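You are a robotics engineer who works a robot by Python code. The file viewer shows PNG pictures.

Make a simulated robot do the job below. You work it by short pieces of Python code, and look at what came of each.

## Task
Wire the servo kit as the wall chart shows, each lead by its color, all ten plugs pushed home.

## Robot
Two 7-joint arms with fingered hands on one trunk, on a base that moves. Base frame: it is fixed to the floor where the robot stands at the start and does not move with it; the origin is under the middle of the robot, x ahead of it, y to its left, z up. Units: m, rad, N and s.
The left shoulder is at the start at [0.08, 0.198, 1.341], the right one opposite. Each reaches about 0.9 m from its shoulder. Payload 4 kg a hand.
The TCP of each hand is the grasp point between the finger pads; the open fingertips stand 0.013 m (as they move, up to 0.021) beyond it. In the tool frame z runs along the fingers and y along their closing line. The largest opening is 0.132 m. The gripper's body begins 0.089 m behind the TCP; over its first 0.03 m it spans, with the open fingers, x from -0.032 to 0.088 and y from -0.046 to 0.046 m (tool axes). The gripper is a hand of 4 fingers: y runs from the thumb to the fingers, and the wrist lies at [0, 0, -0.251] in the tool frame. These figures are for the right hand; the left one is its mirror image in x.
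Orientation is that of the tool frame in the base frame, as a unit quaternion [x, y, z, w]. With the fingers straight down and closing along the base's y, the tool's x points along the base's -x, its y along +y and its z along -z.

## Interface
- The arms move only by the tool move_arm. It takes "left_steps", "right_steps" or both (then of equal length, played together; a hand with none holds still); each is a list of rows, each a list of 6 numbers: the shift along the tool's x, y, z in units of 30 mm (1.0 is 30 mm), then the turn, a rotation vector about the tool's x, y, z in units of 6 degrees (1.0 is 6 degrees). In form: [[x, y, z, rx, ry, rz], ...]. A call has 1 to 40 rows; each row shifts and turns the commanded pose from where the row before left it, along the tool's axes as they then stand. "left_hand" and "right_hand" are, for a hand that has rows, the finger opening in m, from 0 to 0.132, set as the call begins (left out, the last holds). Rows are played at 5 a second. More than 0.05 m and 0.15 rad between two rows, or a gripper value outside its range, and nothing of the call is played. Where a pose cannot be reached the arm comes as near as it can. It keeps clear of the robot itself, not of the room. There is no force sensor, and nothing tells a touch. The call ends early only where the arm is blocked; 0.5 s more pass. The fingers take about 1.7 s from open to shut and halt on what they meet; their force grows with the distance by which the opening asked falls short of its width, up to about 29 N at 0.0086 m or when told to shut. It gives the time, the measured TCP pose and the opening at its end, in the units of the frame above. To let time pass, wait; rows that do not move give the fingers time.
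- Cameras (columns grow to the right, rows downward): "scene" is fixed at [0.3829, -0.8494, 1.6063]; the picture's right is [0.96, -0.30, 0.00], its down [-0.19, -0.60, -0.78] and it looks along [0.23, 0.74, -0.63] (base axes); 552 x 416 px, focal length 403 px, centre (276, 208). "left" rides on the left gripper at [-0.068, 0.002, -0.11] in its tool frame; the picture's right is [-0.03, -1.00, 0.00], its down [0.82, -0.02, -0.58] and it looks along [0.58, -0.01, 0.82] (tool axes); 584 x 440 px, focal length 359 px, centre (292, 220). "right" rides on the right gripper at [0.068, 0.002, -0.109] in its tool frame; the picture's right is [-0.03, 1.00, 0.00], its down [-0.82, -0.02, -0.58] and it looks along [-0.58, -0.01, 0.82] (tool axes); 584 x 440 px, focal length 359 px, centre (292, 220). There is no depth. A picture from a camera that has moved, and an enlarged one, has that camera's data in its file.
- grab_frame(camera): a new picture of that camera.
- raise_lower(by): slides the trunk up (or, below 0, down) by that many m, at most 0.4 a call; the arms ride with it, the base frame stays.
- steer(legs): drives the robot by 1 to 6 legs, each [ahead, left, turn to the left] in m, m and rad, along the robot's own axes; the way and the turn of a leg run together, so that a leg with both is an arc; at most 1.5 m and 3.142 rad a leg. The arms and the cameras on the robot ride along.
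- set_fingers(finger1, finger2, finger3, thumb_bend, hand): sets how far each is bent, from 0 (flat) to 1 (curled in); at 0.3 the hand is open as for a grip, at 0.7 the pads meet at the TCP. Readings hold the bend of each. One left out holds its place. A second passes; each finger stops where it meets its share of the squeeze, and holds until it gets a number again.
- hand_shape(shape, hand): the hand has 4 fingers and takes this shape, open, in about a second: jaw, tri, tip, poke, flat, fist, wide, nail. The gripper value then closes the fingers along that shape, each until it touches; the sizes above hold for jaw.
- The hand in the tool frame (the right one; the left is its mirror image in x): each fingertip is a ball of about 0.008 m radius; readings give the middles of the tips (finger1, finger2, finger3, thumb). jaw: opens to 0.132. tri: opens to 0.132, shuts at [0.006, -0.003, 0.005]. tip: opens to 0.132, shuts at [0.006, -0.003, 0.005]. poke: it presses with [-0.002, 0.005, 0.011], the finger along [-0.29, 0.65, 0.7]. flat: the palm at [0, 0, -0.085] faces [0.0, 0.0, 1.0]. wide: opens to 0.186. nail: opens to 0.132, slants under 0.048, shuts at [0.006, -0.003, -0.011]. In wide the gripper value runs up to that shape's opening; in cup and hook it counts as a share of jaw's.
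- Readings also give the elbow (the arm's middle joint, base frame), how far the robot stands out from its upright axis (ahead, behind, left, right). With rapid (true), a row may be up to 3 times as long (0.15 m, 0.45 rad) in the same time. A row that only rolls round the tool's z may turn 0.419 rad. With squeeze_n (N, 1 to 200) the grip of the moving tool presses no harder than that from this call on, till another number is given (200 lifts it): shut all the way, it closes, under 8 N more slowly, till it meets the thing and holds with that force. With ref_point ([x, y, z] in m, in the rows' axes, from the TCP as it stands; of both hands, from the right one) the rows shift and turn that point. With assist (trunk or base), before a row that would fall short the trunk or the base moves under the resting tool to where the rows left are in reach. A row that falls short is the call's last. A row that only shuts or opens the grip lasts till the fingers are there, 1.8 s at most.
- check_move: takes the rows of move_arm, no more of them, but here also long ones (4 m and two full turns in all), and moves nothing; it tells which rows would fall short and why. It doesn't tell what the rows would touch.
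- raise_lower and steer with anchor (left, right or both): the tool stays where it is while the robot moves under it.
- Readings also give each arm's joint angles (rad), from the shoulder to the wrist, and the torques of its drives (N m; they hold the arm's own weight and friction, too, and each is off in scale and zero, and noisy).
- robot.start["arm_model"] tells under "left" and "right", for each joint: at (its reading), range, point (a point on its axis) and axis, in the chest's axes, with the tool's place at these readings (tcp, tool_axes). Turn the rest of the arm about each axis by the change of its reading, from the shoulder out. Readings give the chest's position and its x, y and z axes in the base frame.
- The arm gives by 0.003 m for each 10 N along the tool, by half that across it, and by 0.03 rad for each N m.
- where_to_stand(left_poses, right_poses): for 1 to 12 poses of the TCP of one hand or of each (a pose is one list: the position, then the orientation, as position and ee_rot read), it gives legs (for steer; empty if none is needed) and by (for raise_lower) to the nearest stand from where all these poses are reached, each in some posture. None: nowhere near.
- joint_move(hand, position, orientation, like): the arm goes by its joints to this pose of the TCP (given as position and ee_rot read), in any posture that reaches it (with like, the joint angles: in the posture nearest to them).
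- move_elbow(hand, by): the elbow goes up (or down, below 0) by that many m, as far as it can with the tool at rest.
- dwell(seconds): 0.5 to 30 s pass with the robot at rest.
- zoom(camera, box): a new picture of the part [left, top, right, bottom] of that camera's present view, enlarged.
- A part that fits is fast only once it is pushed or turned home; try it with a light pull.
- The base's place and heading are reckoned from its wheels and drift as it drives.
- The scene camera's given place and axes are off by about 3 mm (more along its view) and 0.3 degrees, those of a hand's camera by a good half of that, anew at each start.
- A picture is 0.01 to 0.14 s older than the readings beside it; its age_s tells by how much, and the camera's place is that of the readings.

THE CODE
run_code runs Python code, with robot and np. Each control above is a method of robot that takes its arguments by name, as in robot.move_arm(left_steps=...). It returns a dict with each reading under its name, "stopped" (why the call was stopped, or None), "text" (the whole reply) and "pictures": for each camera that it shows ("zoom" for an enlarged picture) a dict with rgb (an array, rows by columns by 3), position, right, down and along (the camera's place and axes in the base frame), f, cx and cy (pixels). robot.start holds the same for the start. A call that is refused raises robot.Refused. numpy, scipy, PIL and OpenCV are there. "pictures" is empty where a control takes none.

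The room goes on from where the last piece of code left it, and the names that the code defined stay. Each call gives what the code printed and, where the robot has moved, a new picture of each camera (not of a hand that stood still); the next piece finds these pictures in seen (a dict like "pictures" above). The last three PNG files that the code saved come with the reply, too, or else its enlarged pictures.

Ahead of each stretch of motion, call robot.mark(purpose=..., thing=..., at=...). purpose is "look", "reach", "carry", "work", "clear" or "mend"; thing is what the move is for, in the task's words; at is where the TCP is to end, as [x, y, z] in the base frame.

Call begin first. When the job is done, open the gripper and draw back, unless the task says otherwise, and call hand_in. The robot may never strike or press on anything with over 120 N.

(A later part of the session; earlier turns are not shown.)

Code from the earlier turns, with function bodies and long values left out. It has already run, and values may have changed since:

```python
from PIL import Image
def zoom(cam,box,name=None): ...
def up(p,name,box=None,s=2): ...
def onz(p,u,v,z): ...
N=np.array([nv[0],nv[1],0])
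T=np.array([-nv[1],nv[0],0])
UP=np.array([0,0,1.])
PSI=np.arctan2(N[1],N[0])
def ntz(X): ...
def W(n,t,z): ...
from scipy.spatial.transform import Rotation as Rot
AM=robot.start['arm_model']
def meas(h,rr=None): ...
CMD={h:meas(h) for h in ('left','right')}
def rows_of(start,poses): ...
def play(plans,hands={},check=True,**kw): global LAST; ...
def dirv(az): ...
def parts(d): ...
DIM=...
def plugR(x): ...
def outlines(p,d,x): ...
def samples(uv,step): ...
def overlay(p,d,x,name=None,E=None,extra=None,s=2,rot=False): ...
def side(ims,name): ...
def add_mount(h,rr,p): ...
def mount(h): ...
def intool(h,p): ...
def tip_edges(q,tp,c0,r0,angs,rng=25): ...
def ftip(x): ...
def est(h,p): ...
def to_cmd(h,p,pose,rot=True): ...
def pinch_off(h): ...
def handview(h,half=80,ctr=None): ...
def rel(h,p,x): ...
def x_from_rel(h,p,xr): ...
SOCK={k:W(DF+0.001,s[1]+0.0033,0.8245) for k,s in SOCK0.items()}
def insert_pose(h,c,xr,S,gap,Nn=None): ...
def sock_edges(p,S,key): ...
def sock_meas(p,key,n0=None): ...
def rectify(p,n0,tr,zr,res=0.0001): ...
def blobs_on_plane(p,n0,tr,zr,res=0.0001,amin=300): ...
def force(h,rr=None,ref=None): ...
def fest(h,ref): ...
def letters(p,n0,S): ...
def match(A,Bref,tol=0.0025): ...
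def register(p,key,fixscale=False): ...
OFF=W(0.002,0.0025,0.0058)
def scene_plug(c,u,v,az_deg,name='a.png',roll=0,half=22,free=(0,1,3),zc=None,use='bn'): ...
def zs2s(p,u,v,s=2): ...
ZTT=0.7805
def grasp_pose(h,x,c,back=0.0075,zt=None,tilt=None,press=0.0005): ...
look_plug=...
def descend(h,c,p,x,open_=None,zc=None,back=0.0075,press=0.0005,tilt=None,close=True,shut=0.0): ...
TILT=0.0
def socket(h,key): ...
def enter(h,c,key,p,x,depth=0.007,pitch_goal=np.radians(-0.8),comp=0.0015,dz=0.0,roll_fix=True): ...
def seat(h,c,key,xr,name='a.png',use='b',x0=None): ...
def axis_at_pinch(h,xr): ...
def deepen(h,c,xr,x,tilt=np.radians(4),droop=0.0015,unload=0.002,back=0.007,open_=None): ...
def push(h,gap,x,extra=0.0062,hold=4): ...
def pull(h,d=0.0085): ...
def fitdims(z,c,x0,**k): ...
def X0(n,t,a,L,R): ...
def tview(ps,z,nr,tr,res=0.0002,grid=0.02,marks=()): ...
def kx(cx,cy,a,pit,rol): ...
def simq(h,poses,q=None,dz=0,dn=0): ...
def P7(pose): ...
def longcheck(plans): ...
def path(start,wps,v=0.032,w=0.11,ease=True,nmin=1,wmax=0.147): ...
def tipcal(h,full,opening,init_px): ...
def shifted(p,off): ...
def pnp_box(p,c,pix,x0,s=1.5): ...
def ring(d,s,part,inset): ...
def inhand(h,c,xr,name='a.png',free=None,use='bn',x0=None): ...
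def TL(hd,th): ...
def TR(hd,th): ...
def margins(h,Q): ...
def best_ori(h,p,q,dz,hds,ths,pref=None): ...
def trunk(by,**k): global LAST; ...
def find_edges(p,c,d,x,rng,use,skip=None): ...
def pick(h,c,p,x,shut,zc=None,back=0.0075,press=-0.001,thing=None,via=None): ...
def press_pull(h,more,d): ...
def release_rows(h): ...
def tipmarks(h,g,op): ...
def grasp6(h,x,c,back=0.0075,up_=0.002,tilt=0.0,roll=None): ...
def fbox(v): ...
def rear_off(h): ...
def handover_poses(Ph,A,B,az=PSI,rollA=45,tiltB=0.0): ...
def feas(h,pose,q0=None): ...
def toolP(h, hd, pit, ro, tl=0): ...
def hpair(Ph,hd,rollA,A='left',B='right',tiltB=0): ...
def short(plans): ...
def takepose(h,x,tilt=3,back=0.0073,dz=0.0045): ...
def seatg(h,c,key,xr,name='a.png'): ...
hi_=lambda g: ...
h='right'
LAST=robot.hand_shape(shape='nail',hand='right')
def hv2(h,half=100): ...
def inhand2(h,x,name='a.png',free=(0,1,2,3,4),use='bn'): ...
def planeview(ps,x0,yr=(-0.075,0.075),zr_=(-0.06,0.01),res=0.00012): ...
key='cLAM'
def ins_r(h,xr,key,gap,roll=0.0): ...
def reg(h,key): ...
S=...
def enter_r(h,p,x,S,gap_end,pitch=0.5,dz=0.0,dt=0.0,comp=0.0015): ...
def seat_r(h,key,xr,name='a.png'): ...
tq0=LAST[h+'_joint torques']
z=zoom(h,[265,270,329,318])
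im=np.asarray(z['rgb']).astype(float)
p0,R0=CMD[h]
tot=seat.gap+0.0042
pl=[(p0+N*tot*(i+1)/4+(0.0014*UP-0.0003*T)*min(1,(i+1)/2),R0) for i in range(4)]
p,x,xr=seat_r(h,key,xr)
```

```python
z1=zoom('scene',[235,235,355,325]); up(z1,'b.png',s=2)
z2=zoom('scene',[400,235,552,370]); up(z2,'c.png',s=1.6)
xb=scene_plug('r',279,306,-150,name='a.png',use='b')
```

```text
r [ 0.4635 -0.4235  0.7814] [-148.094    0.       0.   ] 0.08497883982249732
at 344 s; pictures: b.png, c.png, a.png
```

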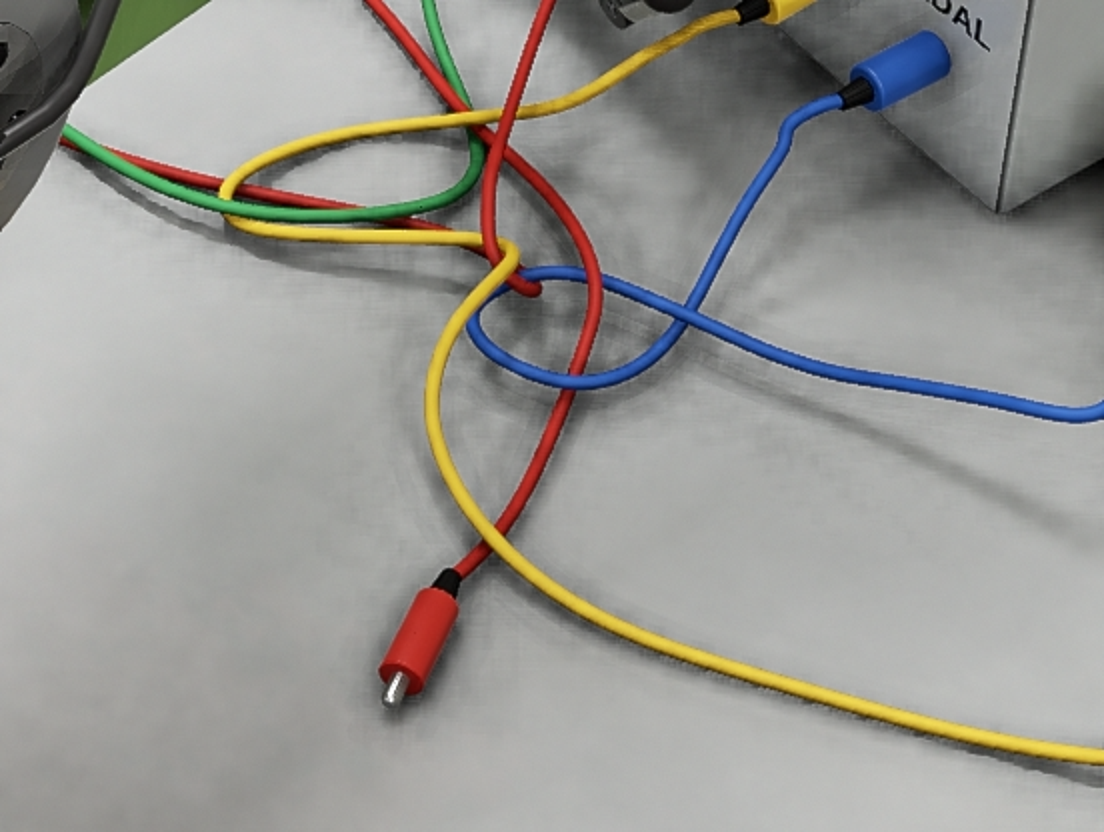

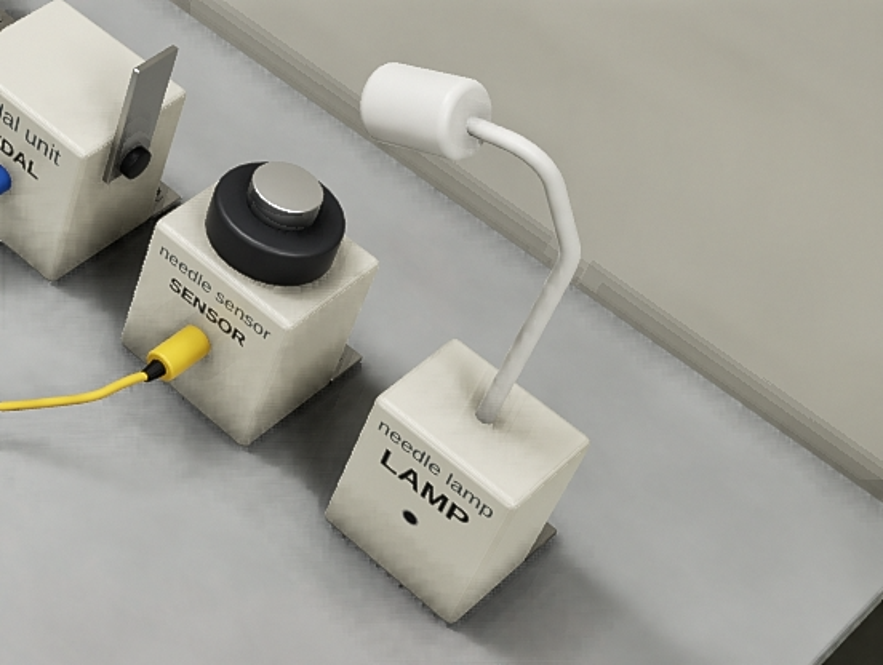

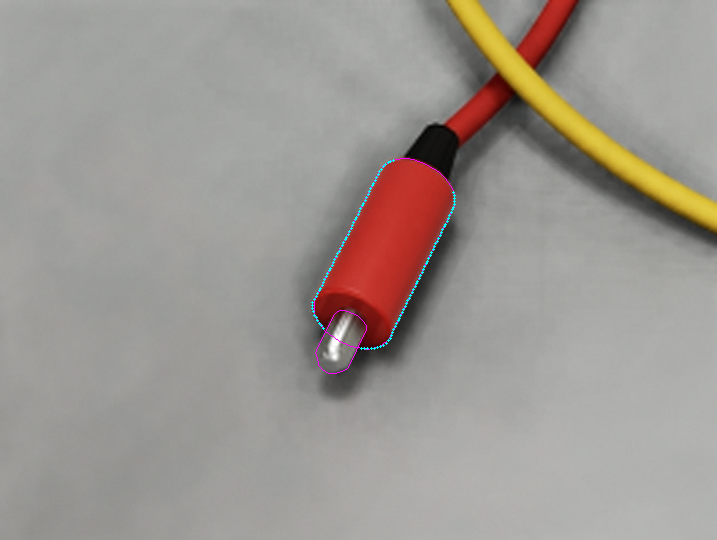

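```python
import inspect
f=robot.grab_frame(camera='scene')['pictures']['scene']
from PIL import Image
p=zoom('scene',[190,170,480,390]); Image.fromarray(p['rgb']).save('b.png')
xb2=scene_plug('r',279,306,-148,name='a.png'); print(xb2,xb,OFF)
print(np.array(LAST['right_joint angles']).round(2),AM['right']['range'],ntz(np.array(LAST['chest position'])),TILT,ZTT)
```

```text
r [ 0.4635 -0.4234  0.7814] [-148.0934    0.        0.    ] 0.10405275623989496
[ 0.5743 -0.2531  0.7872 -2.2647  0.      0.    ] [ 0.5743 -0.2532  0.7872 -2.2647  0.      0.    ] [0.0011 0.003  0.0058]
[-0.24  0.28  0.23  1.35  2.41  2.15  1.15] [[-1.8675, 1.8675], [-1.15192, 2.16421], [-0.45379, 1.65806], [0.03491, 2.56563], [-2.86234, 2.86234], [-2.86234, 2.86234], [-3.00197, 3.00197]] [ 0.1241 -0.1788  1.3001] 0.0 0.7805
at 344 s; pictures: b.png, a.png
```

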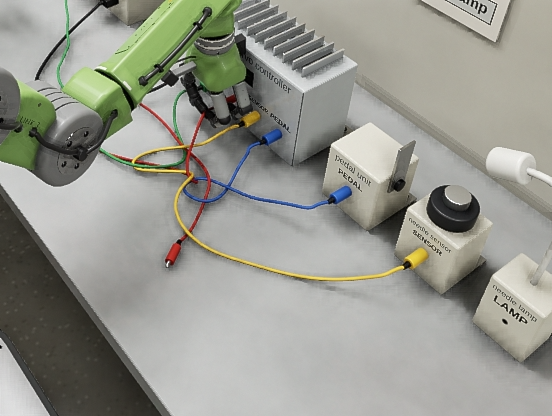

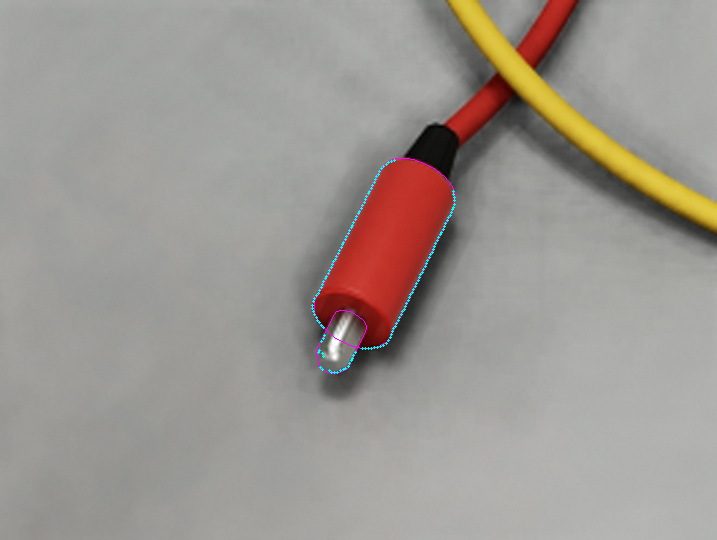

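```python
print(DIM['r'],'xr',xr[0],xr[1][:,0])
def trip(hd0,dz=0,dn=0,ret=False):
    p0,R0=CMD['right']; 
    G=grasp_pose('right',xb,'r',press=-0.001,back=0.007); Gp=G[0].copy(); Gp[2]=0.7762
    e=dirv(xb[3])
    H=(Gp+0.04*UP+0.012*e,G[1])
    up_=(p0+0.04*UP,R0)
    wps=[up_,(W(0.60,-0.30,0.875),TR(-4+(hd0+4)*0.3,0)),(W(0.52,-0.38,0.86),TR(-4+(hd0+4)*0.7,0)),H]
    pl=path(CMD['right'],wps,v=0.04,w=0.13,ease=False)
    Q=simq('right',pl+[(Gp,G[1])],dz=dz,dn=dn); print('go',len(pl),margins('right',Q),Q[-1].round(2))
    I=ins_r('right',xr,'LAM',0.025)
    wps=[(Gp+0.035*UP,G[1]),(W(0.47,-0.53,0.83),TR(hd0*0.6,0)),(W(0.54,-0.66,0.83),TR(hd0*0.25,3)),I,ins_r('right',xr,'LAM',-0.003)]
    pl2=path((Gp,G[1]),wps,v=0.04,w=0.13,ease=False)
    Q2=simq('right',pl2,q=Q[-1,:7],dz=dz,dn=dn); print('carry',len(pl2),margins('right',Q2),Q2[-1].round(2))
for hd0 in(-148,212):
    for dz in (0,-0.05,-0.1): print(hd0,dz); trip(hd0,dz)
```

```text
{'R': 0.00636, 'L': 0.0283, 'r': 0.0027, 'ln': 0.0086, 'ch': 0.001, 'cl': 0.0015} xr [-0.0398  0.001  -0.0087] [-0.9881  0.0663  0.1386]
-148 0
go 21 (array([1.63, 0.76, 0.05, 0.33, 0.57, 0.02, 0.02]), np.float64(14.8)) [ 0.11  0.12 -0.41  2.23  2.09  2.6   2.98 14.81]
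carry 22 (array([1.12, 1.14, 0.02, 0.18, 0.18, 0.02, 0.11]), np.float64(5.2)) [ 0.69  1.02 -0.41  0.96  2.68  1.75  0.41  0.01]
-148 -0.05
go 21 (array([1.63, 0.51, 0.36, 0.73, 0.74, 0.02, 0.05]), np.float64(0.2)) [ 0.09 -0.36  0.53  1.84  2.02  2.66  2.95  0.11]
carry 22 (array([1.12, 0.47, 0.4 , 0.4 , 0.2 , 0.02, 0.22]), np.float64(0.2)) [0.69 0.63 0.55 0.43 2.66 1.81 0.39 0.1 ]
-148 -0.1
go 21 (array([1.63, 0.31, 0.02, 0.81, 0.9 , 0.02, 0.11]), np.float64(4.2)) [ 0.09 -0.61  1.05  1.6   1.96  2.74  2.89  0.04]
carry 22 (array([1.12, 0.23, 0.02, 0.25, 0.24, 0.02, 0.22]), np.float64(0.2)) [0.69 0.6  0.78 0.28 2.62 1.88 0.36 0.07]
212 0
go 31 (array([1.63, 0.3 , 0.36, 1.18, 0.4 , 0.17, 0.02]), np.float64(0.2)) [ 0.09 -0.74  1.18  1.22  2.47  2.03 -2.89  0.01]
carry 31 (array([1.09, 0.35, 0.38, 0.59, 0.16, 0.51, 0.06]), np.float64(0.2)) [0.69 0.75 0.16 0.63 2.7  1.71 0.43 0.18]
212 -0.05
go 31 (array([1.63, 0.11, 0.02, 1.05, 0.42, 0.05, 0.02]), np.float64(2.9)) [ 0.09 -0.93  1.52  1.09  2.44  2.07 -2.91  0.  ]
carry 31 (array([1.09, 0.16, 0.03, 0.63, 0.25, 0.42, 0.04]), np.float64(0.1)) [0.69 0.68 0.34 0.66 2.61 1.9  0.35 0.08]
212 -0.1
go 31 (array([1.63, 0.06, 0.02, 0.77, 0.51, 0.02, 0.02]), np.float64(24.0)) [ 0.08 -1.    1.64  1.15  2.35  2.22 -2.98  4.29]
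carry 31 (array([1.09, 0.13, 0.02, 0.99, 0.41, 0.02, 0.02]), np.float64(18.3)) [0.69 0.81 0.04 1.02 2.45 2.2  0.2  0.05]
at 344 s; pictures: none, as the robot has not moved
```

```python
p0,R0=CMD['right']; hd0=-148
G=grasp_pose('right',xb,'r',press=-0.001,back=0.007); Gp=G[0].copy(); Gp[2]=0.7762; e=dirv(xb[3])
print(ntz(Gp))
H=(Gp+0.04*UP+0.012*e,G[1])
wps=[(p0+0.04*UP,R0),(W(0.60,-0.30,0.875),TR(-4+(hd0+4)*0.3,0)),(W(0.52,-0.38,0.86),TR(-4+(hd0+4)*0.7,0)),H]
I=ins_r('right',xr,'LAM',0.025)
w2=[(Gp+0.035*UP,G[1]),(W(0.47,-0.53,0.83),TR(hd0*0.6,0)),(W(0.54,-0.66,0.83),TR(hd0*0.25,3)),I,ins_r('right',xr,'LAM',-0.003)]
print(robot.check_move(right_steps=rows_of(CMD['right'],wps+[(Gp+0.02*e,G[1]),(Gp,G[1])]+w2))['text'])
pose=lambda a:list(a[0])+list(Rot.from_matrix(a[1]).as_quat())
print(robot.where_to_stand(right_poses=[pose(a) for a in [H,(Gp,G[1])]+w2])['text'])
```

```text
[ 0.4988 -0.4002  0.7762]
right hand would fall short: row 5, 6 (row 5: joint 7 at its end (1 is at the shoulder); short by 0.017 m and 0.0 rad; another posture of the arm reaches the last pose; with assist the robot looks for a place from which the rows are in reach)
right fingertips at the last pose, as now bent (base frame): [[0.862, -0.483, 0.821], [0.895, -0.471, 0.825], [0.901, -0.492, 0.825], [0.865, -0.497, 0.821]]
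legs: [[0.075, -0.075, 0.0]]
by: 0.0
at 344 s; pictures: scene
```

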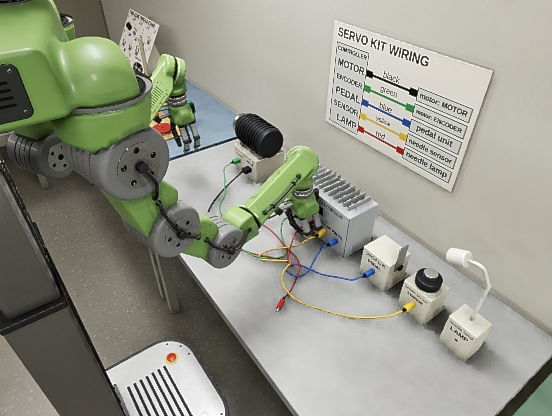

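```python
for dz in (-0.03,-0.05,-0.08,-0.11):
    L=[(a-dz*UP,b) for a,b in wps+[(Gp+0.02*e,G[1]),(Gp,G[1])]+w2]
    print(dz,robot.check_move(right_steps=rows_of(CMD['right'],L))['text'].split('\n')[0][:260])
for dt in (0.03,0.06):
  for dz in (0,-0.05):
    L=[(a-dz*UP-dt*T,b) for a,b in wps+[(Gp+0.02*e,G[1]),(Gp,G[1])]+w2]
    print('dt',dt,dz,robot.check_move(right_steps=rows_of(CMD['right'],L))['text'].split('\n')[0][:260])
```

```text
-0.03 every row is in reach
-0.05 every row is in reach
-0.08 every row is in reach
-0.11 right hand would fall short: row 3, 8, 9, 10, 11 (row 3: joint 3, 6 at its end (1 is at the shoulder); short by 0.043 m and 0.367 rad; another posture of the arm reaches the last pose; with assist the robot looks for a place from which the rows are in reach)
dt 0.03 0 right hand would fall short: row 6 (row 6: joint 7 at its end (1 is at the shoulder); short by 0.009 m and 0.0 rad; another posture of the arm reaches the last pose; with assist the robot looks for a place from which the rows are in reach)
dt 0.03 -0.05 every row is in reach
dt 0.06 0 right hand would fall short: row 11 (row 11: joint 5 at its end (1 is at the shoulder); short by 0.018 m and 0.0 rad; the last pose is in reach with the trunk moved by -0.05 m; with assist the robot looks for a place from which the rows are in reach)
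dt 0.06 -0.05 every row is in reach
at 344 s; pictures: scene
```

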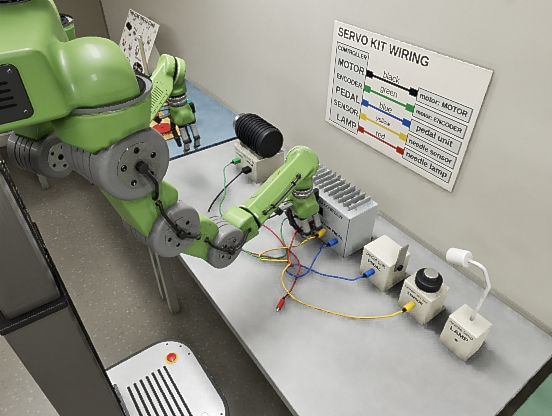

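```python
p0,R0=CMD['right']; a=p0+0.0025*N
pl0=[(a,R0),(a,R0),(a+0.008*UP,R0),(a+0.024*UP,R0),(a+0.045*UP-0.003*N,R0)]
Hh=(Gp+(0.042+0.06)*UP+0.016*e,G[1])
wps=[(W(0.615,-0.295,0.89),TR(-4+(hd0+4)*0.3,1)),(W(0.53,-0.37,0.89),TR(-4+(hd0+4)*0.7,0)),Hh]
pl1=path(pl0[-1],wps,v=0.04,w=0.135)
print(len(pl0+pl1),short({'right':pl0+pl1}))
robot.mark(purpose='clear',thing='red plug in controller LAMP',at=list(pl0[-1][0]))
play({'right':pl0},{'right':0.0145},squeeze_n=200)
print(short({'right':pl1}))
robot.mark(purpose='reach',thing='second red plug',at=list(Hh[0]-0.06*UP))
play({'right':pl1},{'right':0.022})
if LAST['stopped'] is None and np.linalg.norm(meas('right')[0]-Hh[0])<0.004: trunk(-0.06)
print(np.array(LAST['right_joint angles']).round(2),ntz(np.array(LAST['chest position'])))
p,x=look_plug('right','r',xb)
```

```text
27 every row is in reach
right ntz [ 0.678  -0.2483  0.8566] err mm [-1.8804  2.9106 -0.0377] rot err deg [-0.1083 -0.2711 -0.149 ] open 0.0151 stopped None chest z 1.2996
every row is in reach
right ntz [ 0.4859 -0.4075  0.8772] err mm [ 0.6331  1.1372 -1.    ] rot err deg [ 0.0271 -0.2276  0.0696] open 0.0204 stopped None chest z 1.3059
left ntz [0.5416 0.199  0.874 ] err mm [ 1.6051 -0.9707  3.3   ] rot err deg [ 0.249  -0.082  -0.1748] open 0.03 stopped None chest z 1.2486
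right ntz [ 0.4843 -0.4053  0.8191] err mm [-0.9519  3.3481 -1.    ] rot err deg [ 0.1273 -0.1002  0.1733] open 0.0204 stopped None chest z 1.2486
[ 0.12 -0.55  0.86  1.76  1.84  2.87  2.74] [ 0.1207 -0.1804  1.2486]
plug [ 0.4715 -0.4245  0.7873] [-147.576    0.       0.   ] rms 0.23 in tool [-23.0242   6.4317  31.1086]
at 352 s; pictures: scene, right, left, a.png
```

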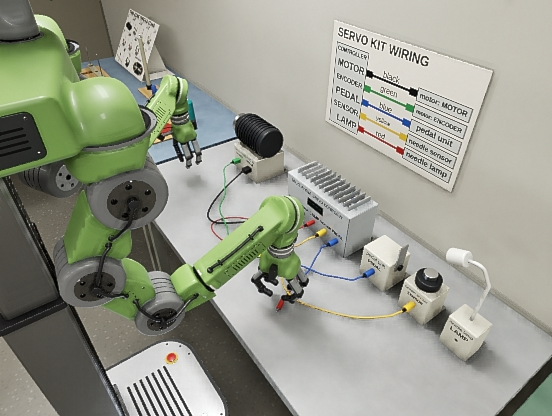

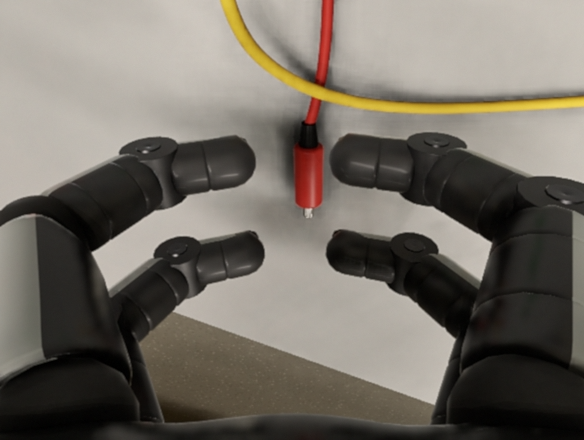

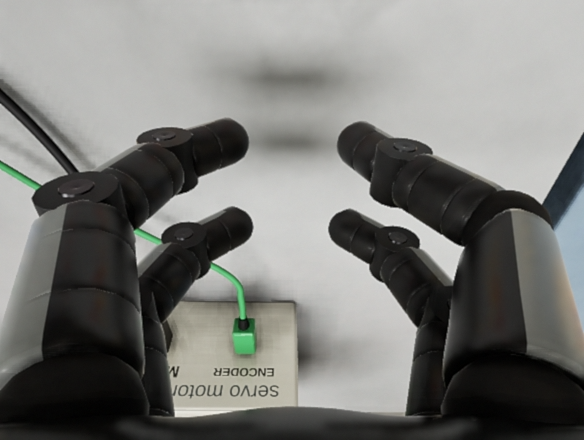

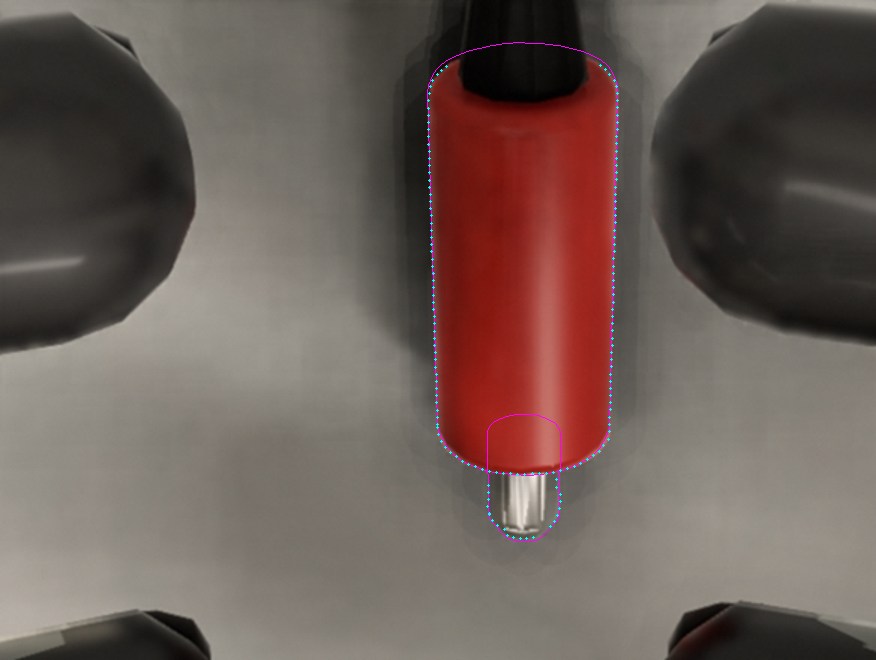

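```python
f=robot.grab_frame(camera='right')['pictures']['right']
e=dirv(x[3]); l=np.cross(UP,e); rear=x[:3]-e*DIM['r']['L']
for u,v in [(262,58),(285,79),(315,93),(345,101),(380,105),(420,106),(309,122),(317,105),(322,70),(327,20)]:
    X=onz(f,u,v,0.7865); print(u,v,((X-rear)@e*1000).round(1),((X-rear)@l*1000).round(1))
G=to_cmd('right',p,grasp_pose('right',x,'r',press=-0.001,back=0.0075),rot=False); Gp=G[0].copy(); Gp[2]=0.7762
print(ntz(Gp),ntz(CMD['right'][0]),ntz(est('right',p)[0]))
pl=path(CMD['right'],[(Gp+0.019*e+0.018*UP,G[1]),(Gp+0.018*e+0.003*UP,G[1])],v=0.014)+[(Gp+0.012*e+0.0012*UP,G[1]),(Gp+0.005*e+0.001*UP,G[1]),(Gp+0.0005*UP,G[1]),(Gp,G[1])]
print(len(pl),short({'right':pl}))
I=ins_r('right',xr,'LAM',0.025)
w2=[(Gp+0.035*UP,G[1]),(W(0.47,-0.53,0.83),TR(hd0*0.6,0)),(W(0.54,-0.66,0.83),TR(hd0*0.25,3)),I,ins_r('right',xr,'LAM',-0.003)]
print(robot.check_move(right_steps=rows_of(CMD['right'],pl+w2))['text'])
sp=zoom('scene',[410,230,530,380]); Image.fromarray(sp['rgb']).save('b.png')
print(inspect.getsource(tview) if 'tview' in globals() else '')
```

```text
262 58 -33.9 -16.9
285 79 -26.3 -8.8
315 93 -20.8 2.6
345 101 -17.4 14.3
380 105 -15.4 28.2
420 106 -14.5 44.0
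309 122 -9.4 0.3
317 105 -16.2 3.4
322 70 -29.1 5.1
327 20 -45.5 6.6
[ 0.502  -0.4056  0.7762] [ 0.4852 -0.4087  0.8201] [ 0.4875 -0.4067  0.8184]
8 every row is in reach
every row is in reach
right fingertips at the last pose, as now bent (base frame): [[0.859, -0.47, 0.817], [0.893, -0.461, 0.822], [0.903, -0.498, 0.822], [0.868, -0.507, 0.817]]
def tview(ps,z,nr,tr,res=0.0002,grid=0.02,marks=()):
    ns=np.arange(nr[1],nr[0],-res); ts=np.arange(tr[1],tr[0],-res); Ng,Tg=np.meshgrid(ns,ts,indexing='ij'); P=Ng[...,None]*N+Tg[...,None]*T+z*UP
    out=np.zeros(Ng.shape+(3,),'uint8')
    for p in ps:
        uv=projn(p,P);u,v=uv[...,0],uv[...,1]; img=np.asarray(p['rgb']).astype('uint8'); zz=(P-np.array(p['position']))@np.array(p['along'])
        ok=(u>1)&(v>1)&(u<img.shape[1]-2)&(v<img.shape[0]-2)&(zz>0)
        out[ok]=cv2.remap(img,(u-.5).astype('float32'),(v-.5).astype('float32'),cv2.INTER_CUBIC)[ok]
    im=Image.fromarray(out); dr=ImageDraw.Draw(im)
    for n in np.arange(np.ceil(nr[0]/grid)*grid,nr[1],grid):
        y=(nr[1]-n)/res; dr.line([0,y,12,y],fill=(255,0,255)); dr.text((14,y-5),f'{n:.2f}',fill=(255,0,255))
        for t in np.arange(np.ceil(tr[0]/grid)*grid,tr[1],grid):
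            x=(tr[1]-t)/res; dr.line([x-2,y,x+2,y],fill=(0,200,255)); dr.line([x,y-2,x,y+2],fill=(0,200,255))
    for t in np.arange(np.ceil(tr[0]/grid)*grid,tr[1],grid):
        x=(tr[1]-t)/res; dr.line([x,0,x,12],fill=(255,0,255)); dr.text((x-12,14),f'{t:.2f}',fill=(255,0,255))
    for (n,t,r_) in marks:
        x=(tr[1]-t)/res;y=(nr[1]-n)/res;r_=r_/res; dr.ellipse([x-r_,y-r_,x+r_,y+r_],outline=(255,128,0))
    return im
at 352 s; pictures: scene, b.png
```

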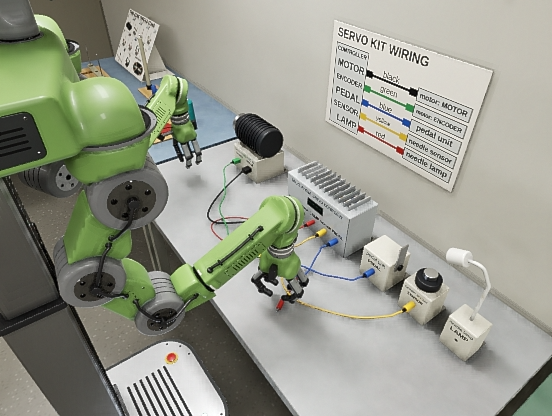

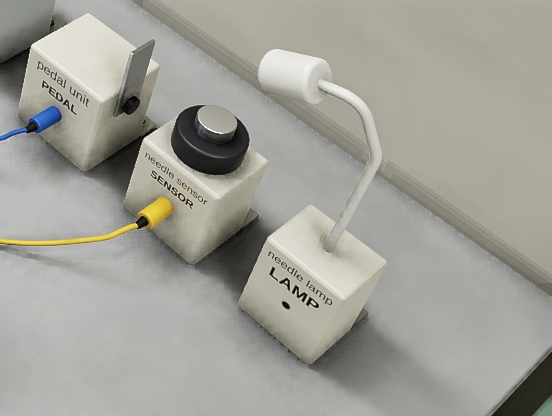

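```python
pl=path(CMD['right'],[(Gp+0.023*e+0.020*UP,G[1]),(Gp+0.024*e+0.0025*UP,G[1])],v=0.014)+[(Gp+0.019*e+0.0012*UP,G[1]),(Gp+0.011*e+0.001*UP,G[1]),(Gp+0.004*e+0.001*UP,G[1]),(Gp+0.0005*UP,G[1]),(Gp,G[1])]
print(len(pl),short({'right':pl}))
robot.mark(purpose='reach',thing='second red plug',at=list(Gp))
play({'right':pl},{'right':0.0225})
p,x,xr2=inhand2('right',x); print(np.array(LAST['right_fingertips'])*1000)
```

```text
9 every row is in reach
right ntz [ 0.5019 -0.4043  0.7756] err mm [-0.0856  1.2928 -0.6   ] rot err deg [-0.0716 -0.3552  0.1676] open 0.0219 stopped None chest z 1.2483
plug [ 0.4707 -0.4225  0.7879] [-147.8253    1.4999] rms 0.14 in tool [-39.1754  -1.2738  -9.5753] [-0.9997 -0.003   0.0256] (array([-0.018 , -0.0012, -0.0101]), np.float64(0.021182384727509343))
[[ 18.8  18.6 -11.5]
 [-18.7  19.  -10.9]
 [-17.7 -19.3 -11. ]
 [ 17.5 -18.4 -11.7]]
at 354 s; pictures: scene, right, a.png
```

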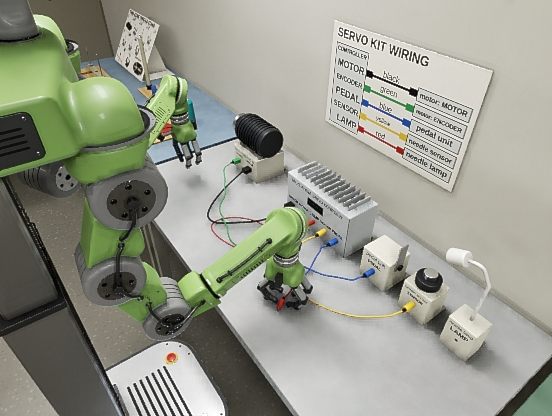

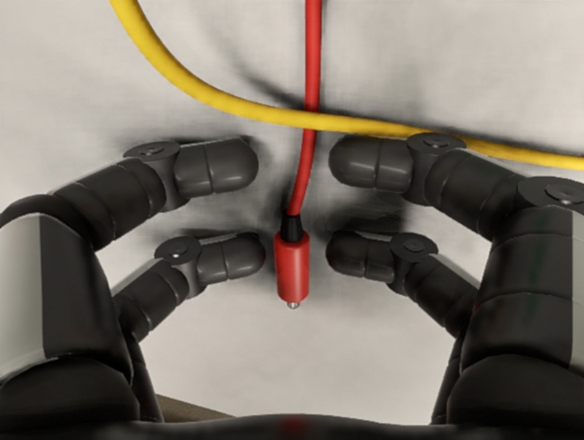

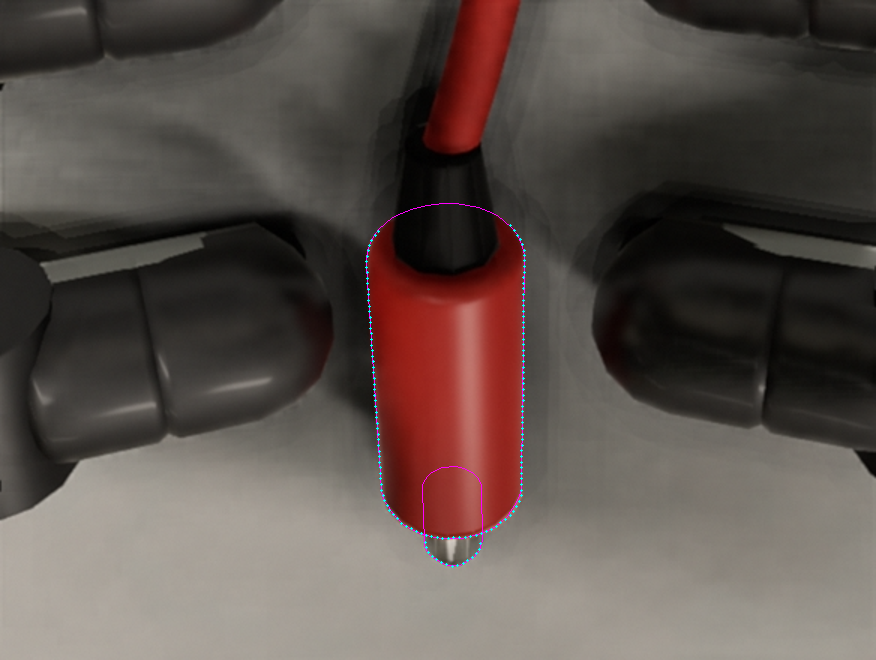

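```python
robot.mark(purpose='reach',thing='second red plug',at=list(CMD['right'][0]))
play({'right':[CMD['right']]},{'right':0.0045},squeeze_n=6)
p,x,xr2=inhand2('right',x); print(np.array(LAST['right_fingertips'])*1000)
```

```text
right ntz [ 0.5033 -0.4029  0.7769] err mm [1.3349 2.7183 0.7   ] rot err deg [-0.0716 -0.3552  0.1676] open 0.0113 stopped None chest z 1.2491
plug [ 0.4718 -0.4251  0.7878] [-144.7958    1.31  ] rms 0.28 in tool [-40.2149   0.8835  -9.2185] [-0.9986  0.049   0.022 ] (array([-0.018 , -0.0002, -0.0097]), np.float64(0.022247072386309796))
[[ 18.1  12.2 -10.9]
 [-18.1  13.5 -11.1]
 [-18.2 -12.9 -11.1]
 [ 19.3 -13.1 -11.6]]
at 354 s; pictures: scene, right, a.png
```

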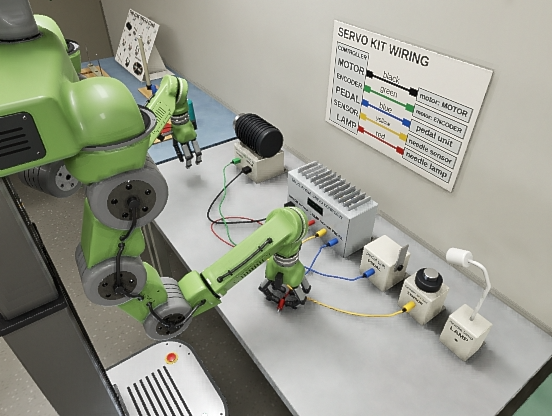

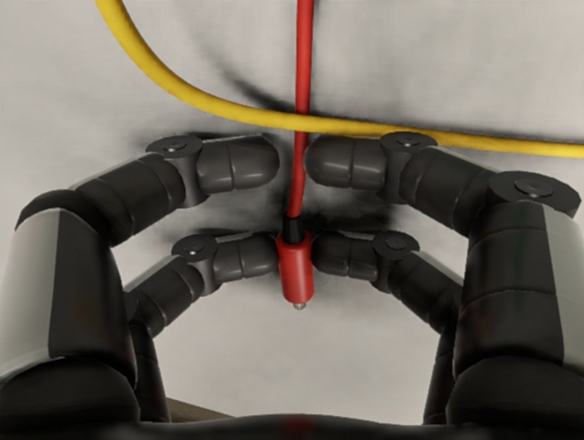

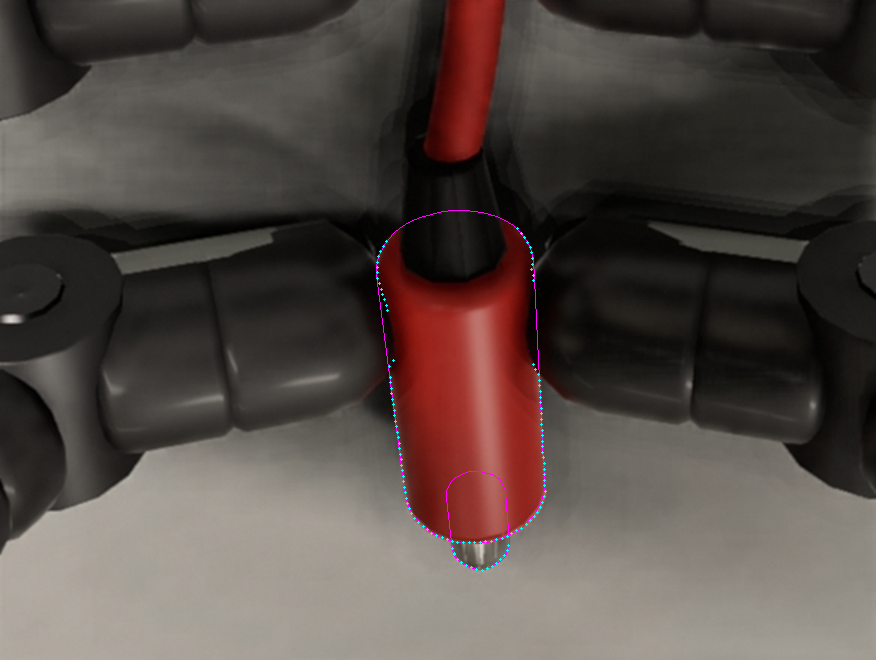

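```python
def ray(p,u,v):
    d=np.array(p['along'])+(u-p['cx'])/p['f']*np.array(p['right'])+(v-p['cy'])/p['f']*np.array(p['down']); return np.array(p['position']),d/np.linalg.norm(d)
def onn(p,u,v,n):
    o,d=ray(p,u,v); return o+d*(n-o@N)/(d@N)
nf=0.7203-OFF@N
tl,tr_=onn(sp,267,238,nf),onn(sp,343,300,nf); print('top corners',ntz(tl+OFF),ntz(tr_+OFF),'socket',ntz(onn(sp,286,305,nf)+OFF))
B=onz(sp,329,247,tl[2]); print('neck base',ntz(B+OFF))
for uv in [(376,155),(355,105),(325,86),(266,68)]: print(uv,ntz(onn(sp,*uv,B@N)+OFF))
p0,R0=CMD['right']; I=ins_r('right',xr2,'LAM',0.027); print(ntz(I[0]),I[1][:,2]@N)
Q=Rot.from_rotvec(-T*np.radians(2)).as_matrix(); S=SOCK['LAM']-0.027*N; I=(S+Q@(I[0]-S),Q@I[1]); print(ntz(I[0]),I[1][:,2]@N)
pl=[(p0+0.005*UP,R0),(p0+0.014*UP+0.002*e,R0)]
pl+=path(pl[-1],[(W(0.482,-0.44,0.806),TR(-135,1)),(W(0.48,-0.52,0.813),TR(-100,2)),(W(0.53,-0.635,0.815),TR(-55,3)),(W(0.605,-0.722,0.815),TR(-16,3)),I],v=0.032,w=0.14)
print(len(pl),short({'right':pl+[ins_r('right',xr2,'LAM',-0.005)]}))
p_=zoom('scene',[190,170,390,320]); Image.fromarray(p_['rgb']).save('b.png')
```

```text
top corners [ 0.7203 -0.7063  0.8733] [ 0.7203 -0.7737  0.872 ] socket [ 0.7203 -0.74    0.8231]
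neck base [ 0.7526 -0.7398  0.8733]
(376, 155) [ 0.7526 -0.7402  0.9835]
(355, 105) [ 0.7526 -0.7132  1.0124]
(325, 86) [ 0.7526 -0.6891  1.0115]
(266, 68) [ 0.7526 -0.6441  0.993 ]
[ 0.6533 -0.7392  0.8141] 0.02201029674410289
[ 0.6537 -0.7392  0.8127] 0.056887910371288423
24 every row is in reach
at 354 s; pictures: scene, b.png
```

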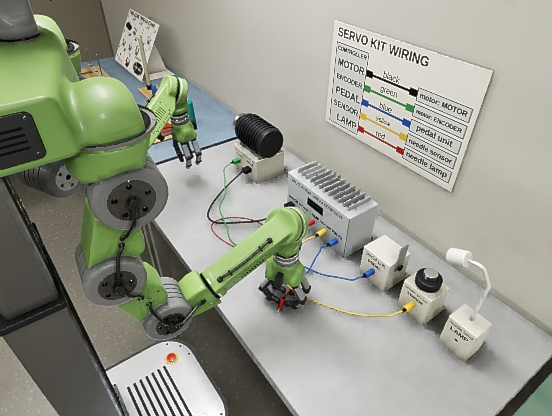

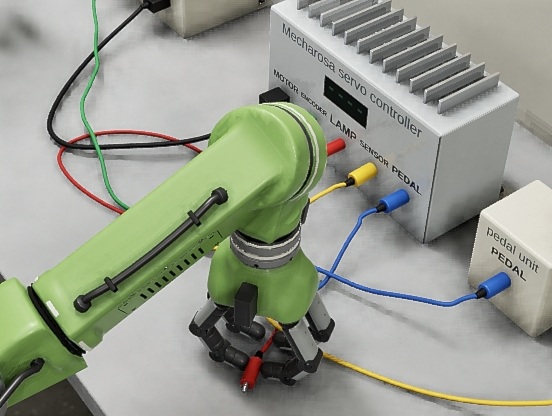

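```python
robot.mark(purpose='carry',thing='second red plug to needle lamp LAMP',at=list(I[0]))
play({'right':pl})
p=hv2('right'); p,x,xr3=inhand2('right',x_from_rel('right',p,xr2))
S=socket('right','LAM'); print(ntz(S-x[:3])*1000, np.array(LAST['right_fingertips'])[1:3]*1000)
```

```text
right ntz [ 0.6539 -0.7379  0.8105] err mm [ 0.2064  1.3284 -2.2078] rot err deg [-0.0905 -0.0892 -0.2377] open 0.0046 stopped None chest z 1.2485
plug [ 0.6914 -0.7381  0.8216] [ 0.1321 -0.1246] rms 0.21 in tool [-40.4722   1.3026  -6.7355] [-0.9965  0.0585  0.0594] (array([-0.018 , -0.    , -0.0081]), np.float64(0.022550723077328735))
LAM socket [ 0.7207 -0.7412  0.8255] size [6.6571 6.5123] letters 4 of 4 k 1.0032 k_disc 0.9875 res 0.07841961842875171
[29.3875 -3.0742  3.9527] [[-17.7  11.7  -9.8]
 [-17.7 -12.2  -9.8]]
at 360 s; pictures: scene, right, a.png
```

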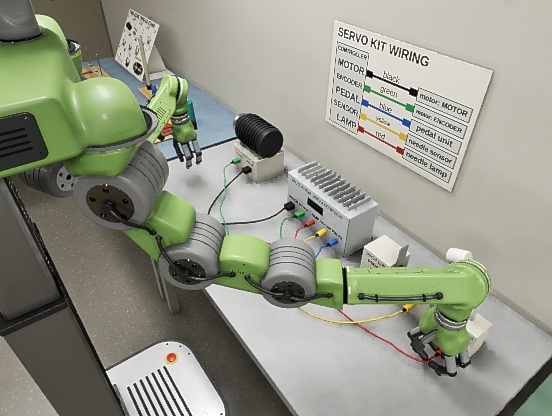

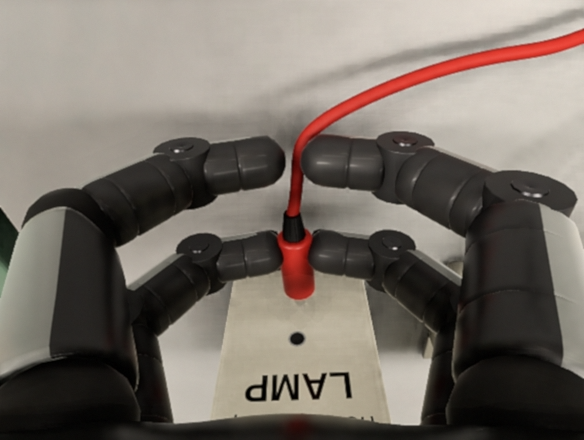

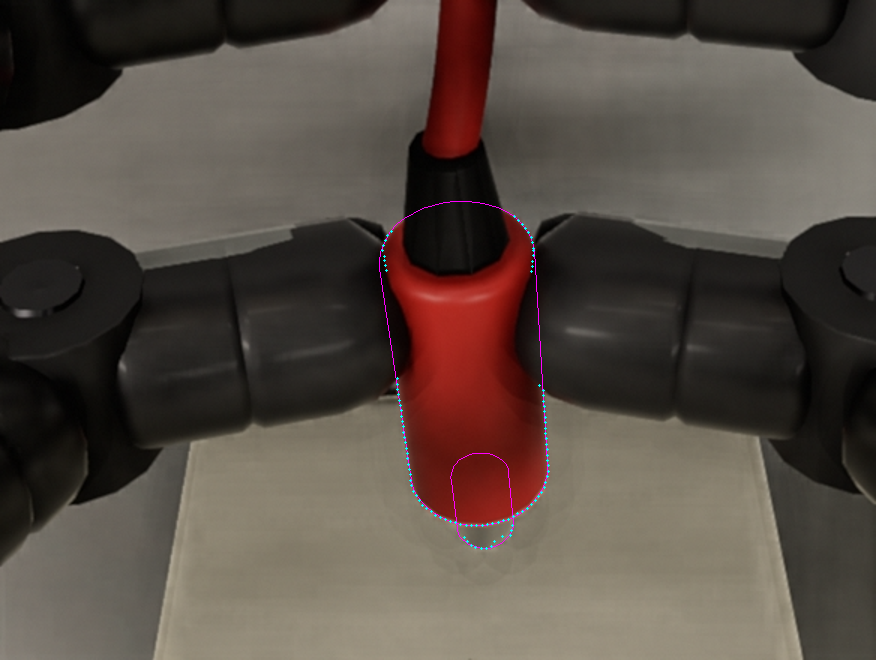

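```python
p,x,xr3=inhand2('right',x_from_rel('right',hv2('right'),xr3),name='b.png')
tq0=LAST['right_joint torques']
pl=enter_r('right',p,x,S,0.004,dz=-0.0003)
robot.mark(purpose='work',thing='second red plug into needle lamp LAMP',at=list(pl[-1][0]))
play({'right':pl},{'right':0.002},squeeze_n=18)
p,x,xr3=seat_r('right','LAM',xr3)
```

```text
plug [ 0.6914 -0.7381  0.8216] [ 0.1171 -0.1185] rms 0.22 in tool [-40.4739   1.3     -6.732 ] [-0.9965  0.0583  0.0595] (array([-0.018 , -0.    , -0.0081]), np.float64(0.022552168624157657))
lat [ 0.     -3.0899  3.6375] dist 0.020385828226629613
right ntz [ 0.6787 -0.7416  0.8149] err mm [-1.8174  0.535  -1.9747] rot err deg [-0.1892  0.01   -0.1228] open 0.0 stopped None chest z 1.2482
plug [ 0.7145 -0.7412  0.825 ] [ 1.7868 -2.5805] rms 0.33 in tool [-39.4095   1.5058  -8.324 ] [-0.9964  0.085   0.0009] (array([-0.018 , -0.0003, -0.0083]), np.float64(0.021487277057846352))
socket [ 0.7206 -0.7409  0.8248] 4 socket-plug [ 6.1246  0.2636 -0.1953] GAP on axis 5.43 force [ 6.0972 -0.8114  0.3975] tips [ 10.3 -10.7 -10.9 -11. ]
at 362 s; pictures: scene, right, b.png, a.png
```

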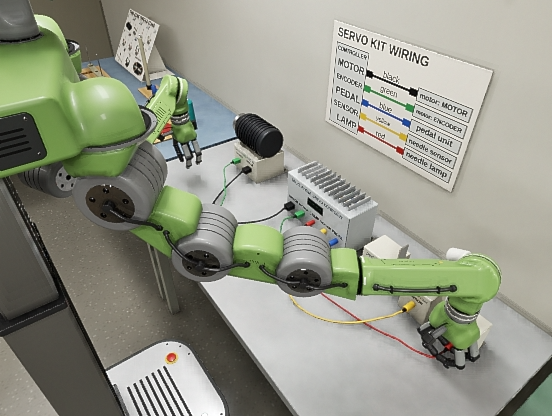

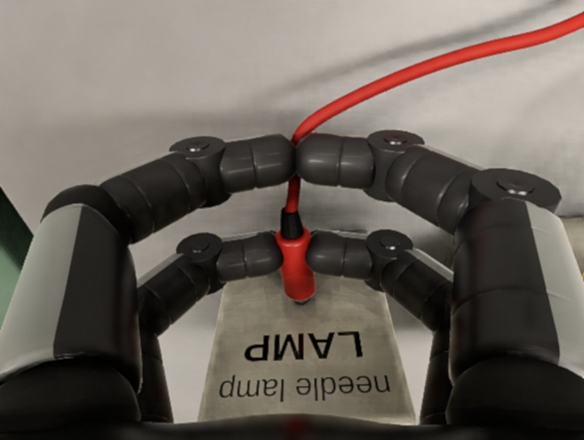

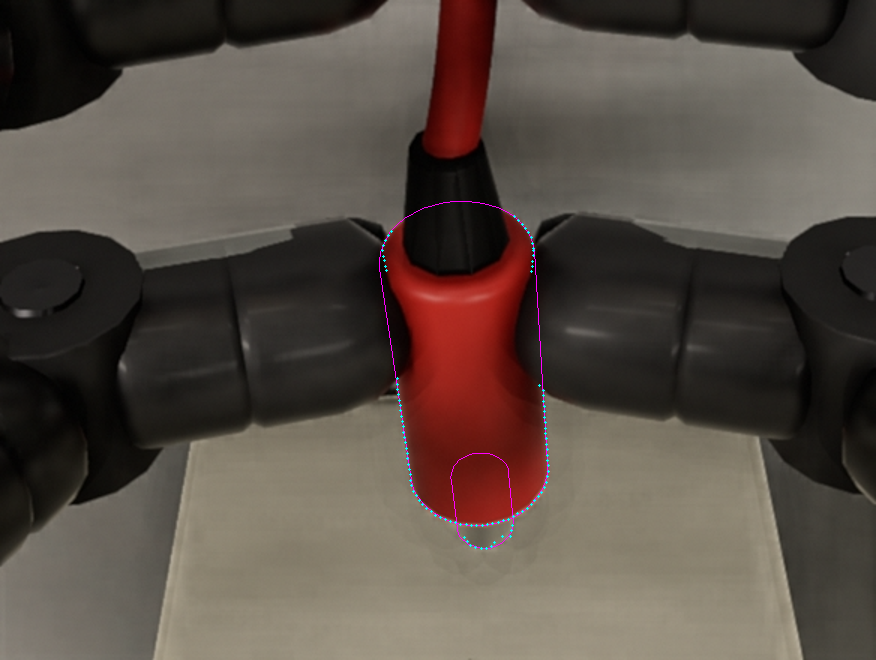

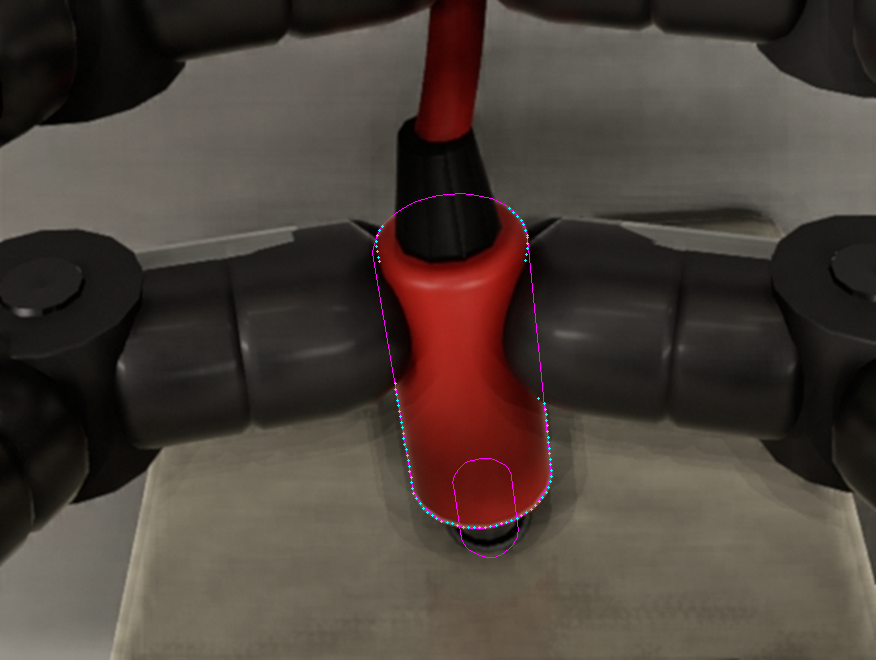

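```python
p0,R0=CMD['right']; d=seat.gap+0.0042
pl=[(p0+N*d*f+UP*0.0012*min(1,2*f)+T*0.0005*min(1,2*f),R0) for f in (.25,.55,.8,1)]
robot.mark(purpose='work',thing='second red plug into needle lamp LAMP',at=list(pl[-1][0]))
play({'right':pl},{'right':0.001},squeeze_n=26)
p,x,xr3=seat_r('right','LAM',xr3)
```

```text
right ntz [ 0.6852 -0.7397  0.8152] err mm [-4.9072  1.9754 -2.8747] rot err deg [-0.0555  0.1014 -0.1197] open 0.0 stopped None chest z 1.2496
plug [ 0.7208 -0.74    0.8245] [0.7728 0.0476] rms 0.32 in tool [-38.7841   1.3008  -7.9378] [-0.9966  0.0677  0.0462] (array([-0.018 , -0.0001, -0.0089]), np.float64(0.020854227354573877))
socket [ 0.7217 -0.7399  0.8238] 4 socket-plug [ 0.8908  0.0758 -0.7436] GAP on axis 0.05 force [11.7811 -0.5463  0.8745] tips [ 10.3 -10.7 -10.9 -11. ]
at 363 s; pictures: scene, right, a.png
```

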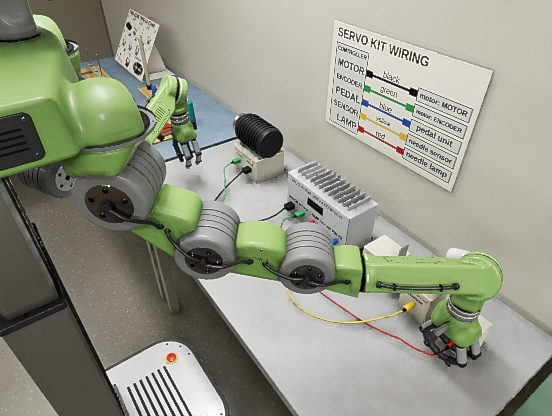

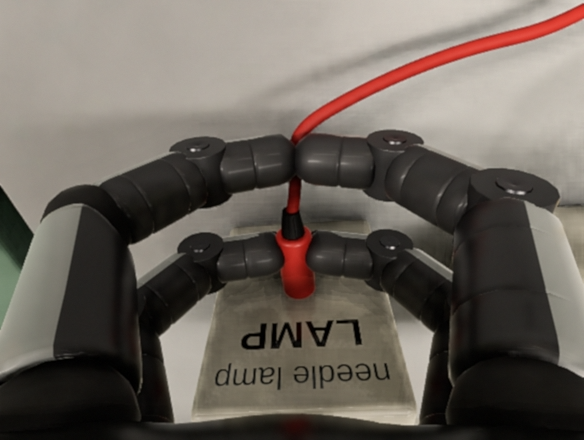

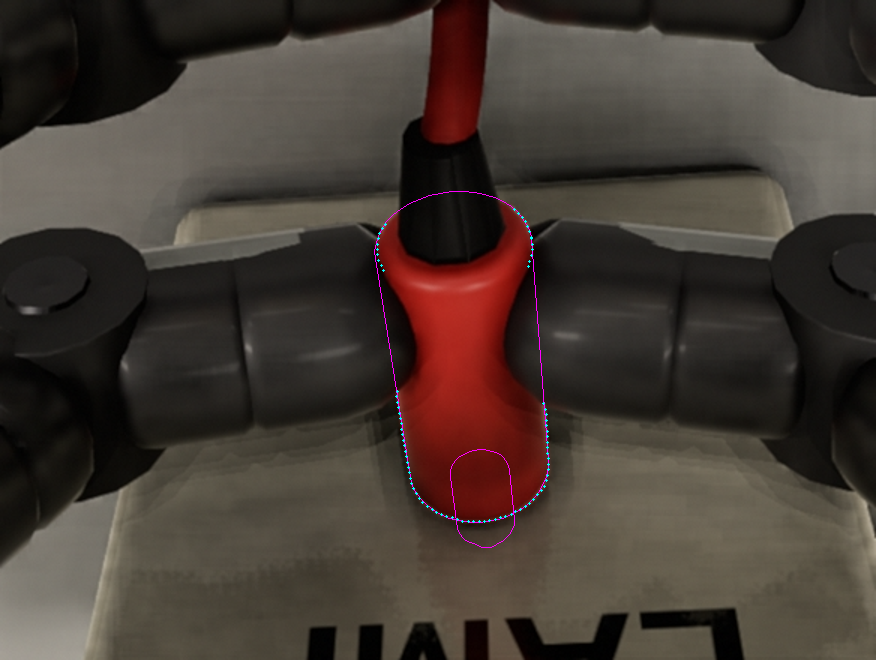

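```python
robot.mark(purpose='work',thing='second red plug: press home and light pull',at=list(CMD['right'][0]-0.011*N))
press_pull('right',0.002,0.013)
p,x,xr3=seat_r('right','LAM',xr3)
```

```text
right ntz [ 0.6827 -0.7401  0.815 ] err mm [ 3.6269  1.5283 -3.0747] rot err deg [-0.2129 -0.1021 -0.0097] open 0.0 stopped None chest z 1.2484
plug [ 0.7208 -0.74    0.8259] [0.1378 0.3661] rms 0.27 in tool [-39.715    0.9427  -7.6066] [-0.9971  0.0527  0.0553] (array([-0.018 , -0.0002, -0.0088]), np.float64(0.021778640043597138))
socket [ 0.7216 -0.7401  0.8251] 4 socket-plug [ 0.8112 -0.0815 -0.7973] GAP on axis -0.07 force [-6.3143  1.0002  2.5285] tips [ 10.3 -10.7 -10.9 -11. ]
at 364 s; pictures: scene, a.png
```

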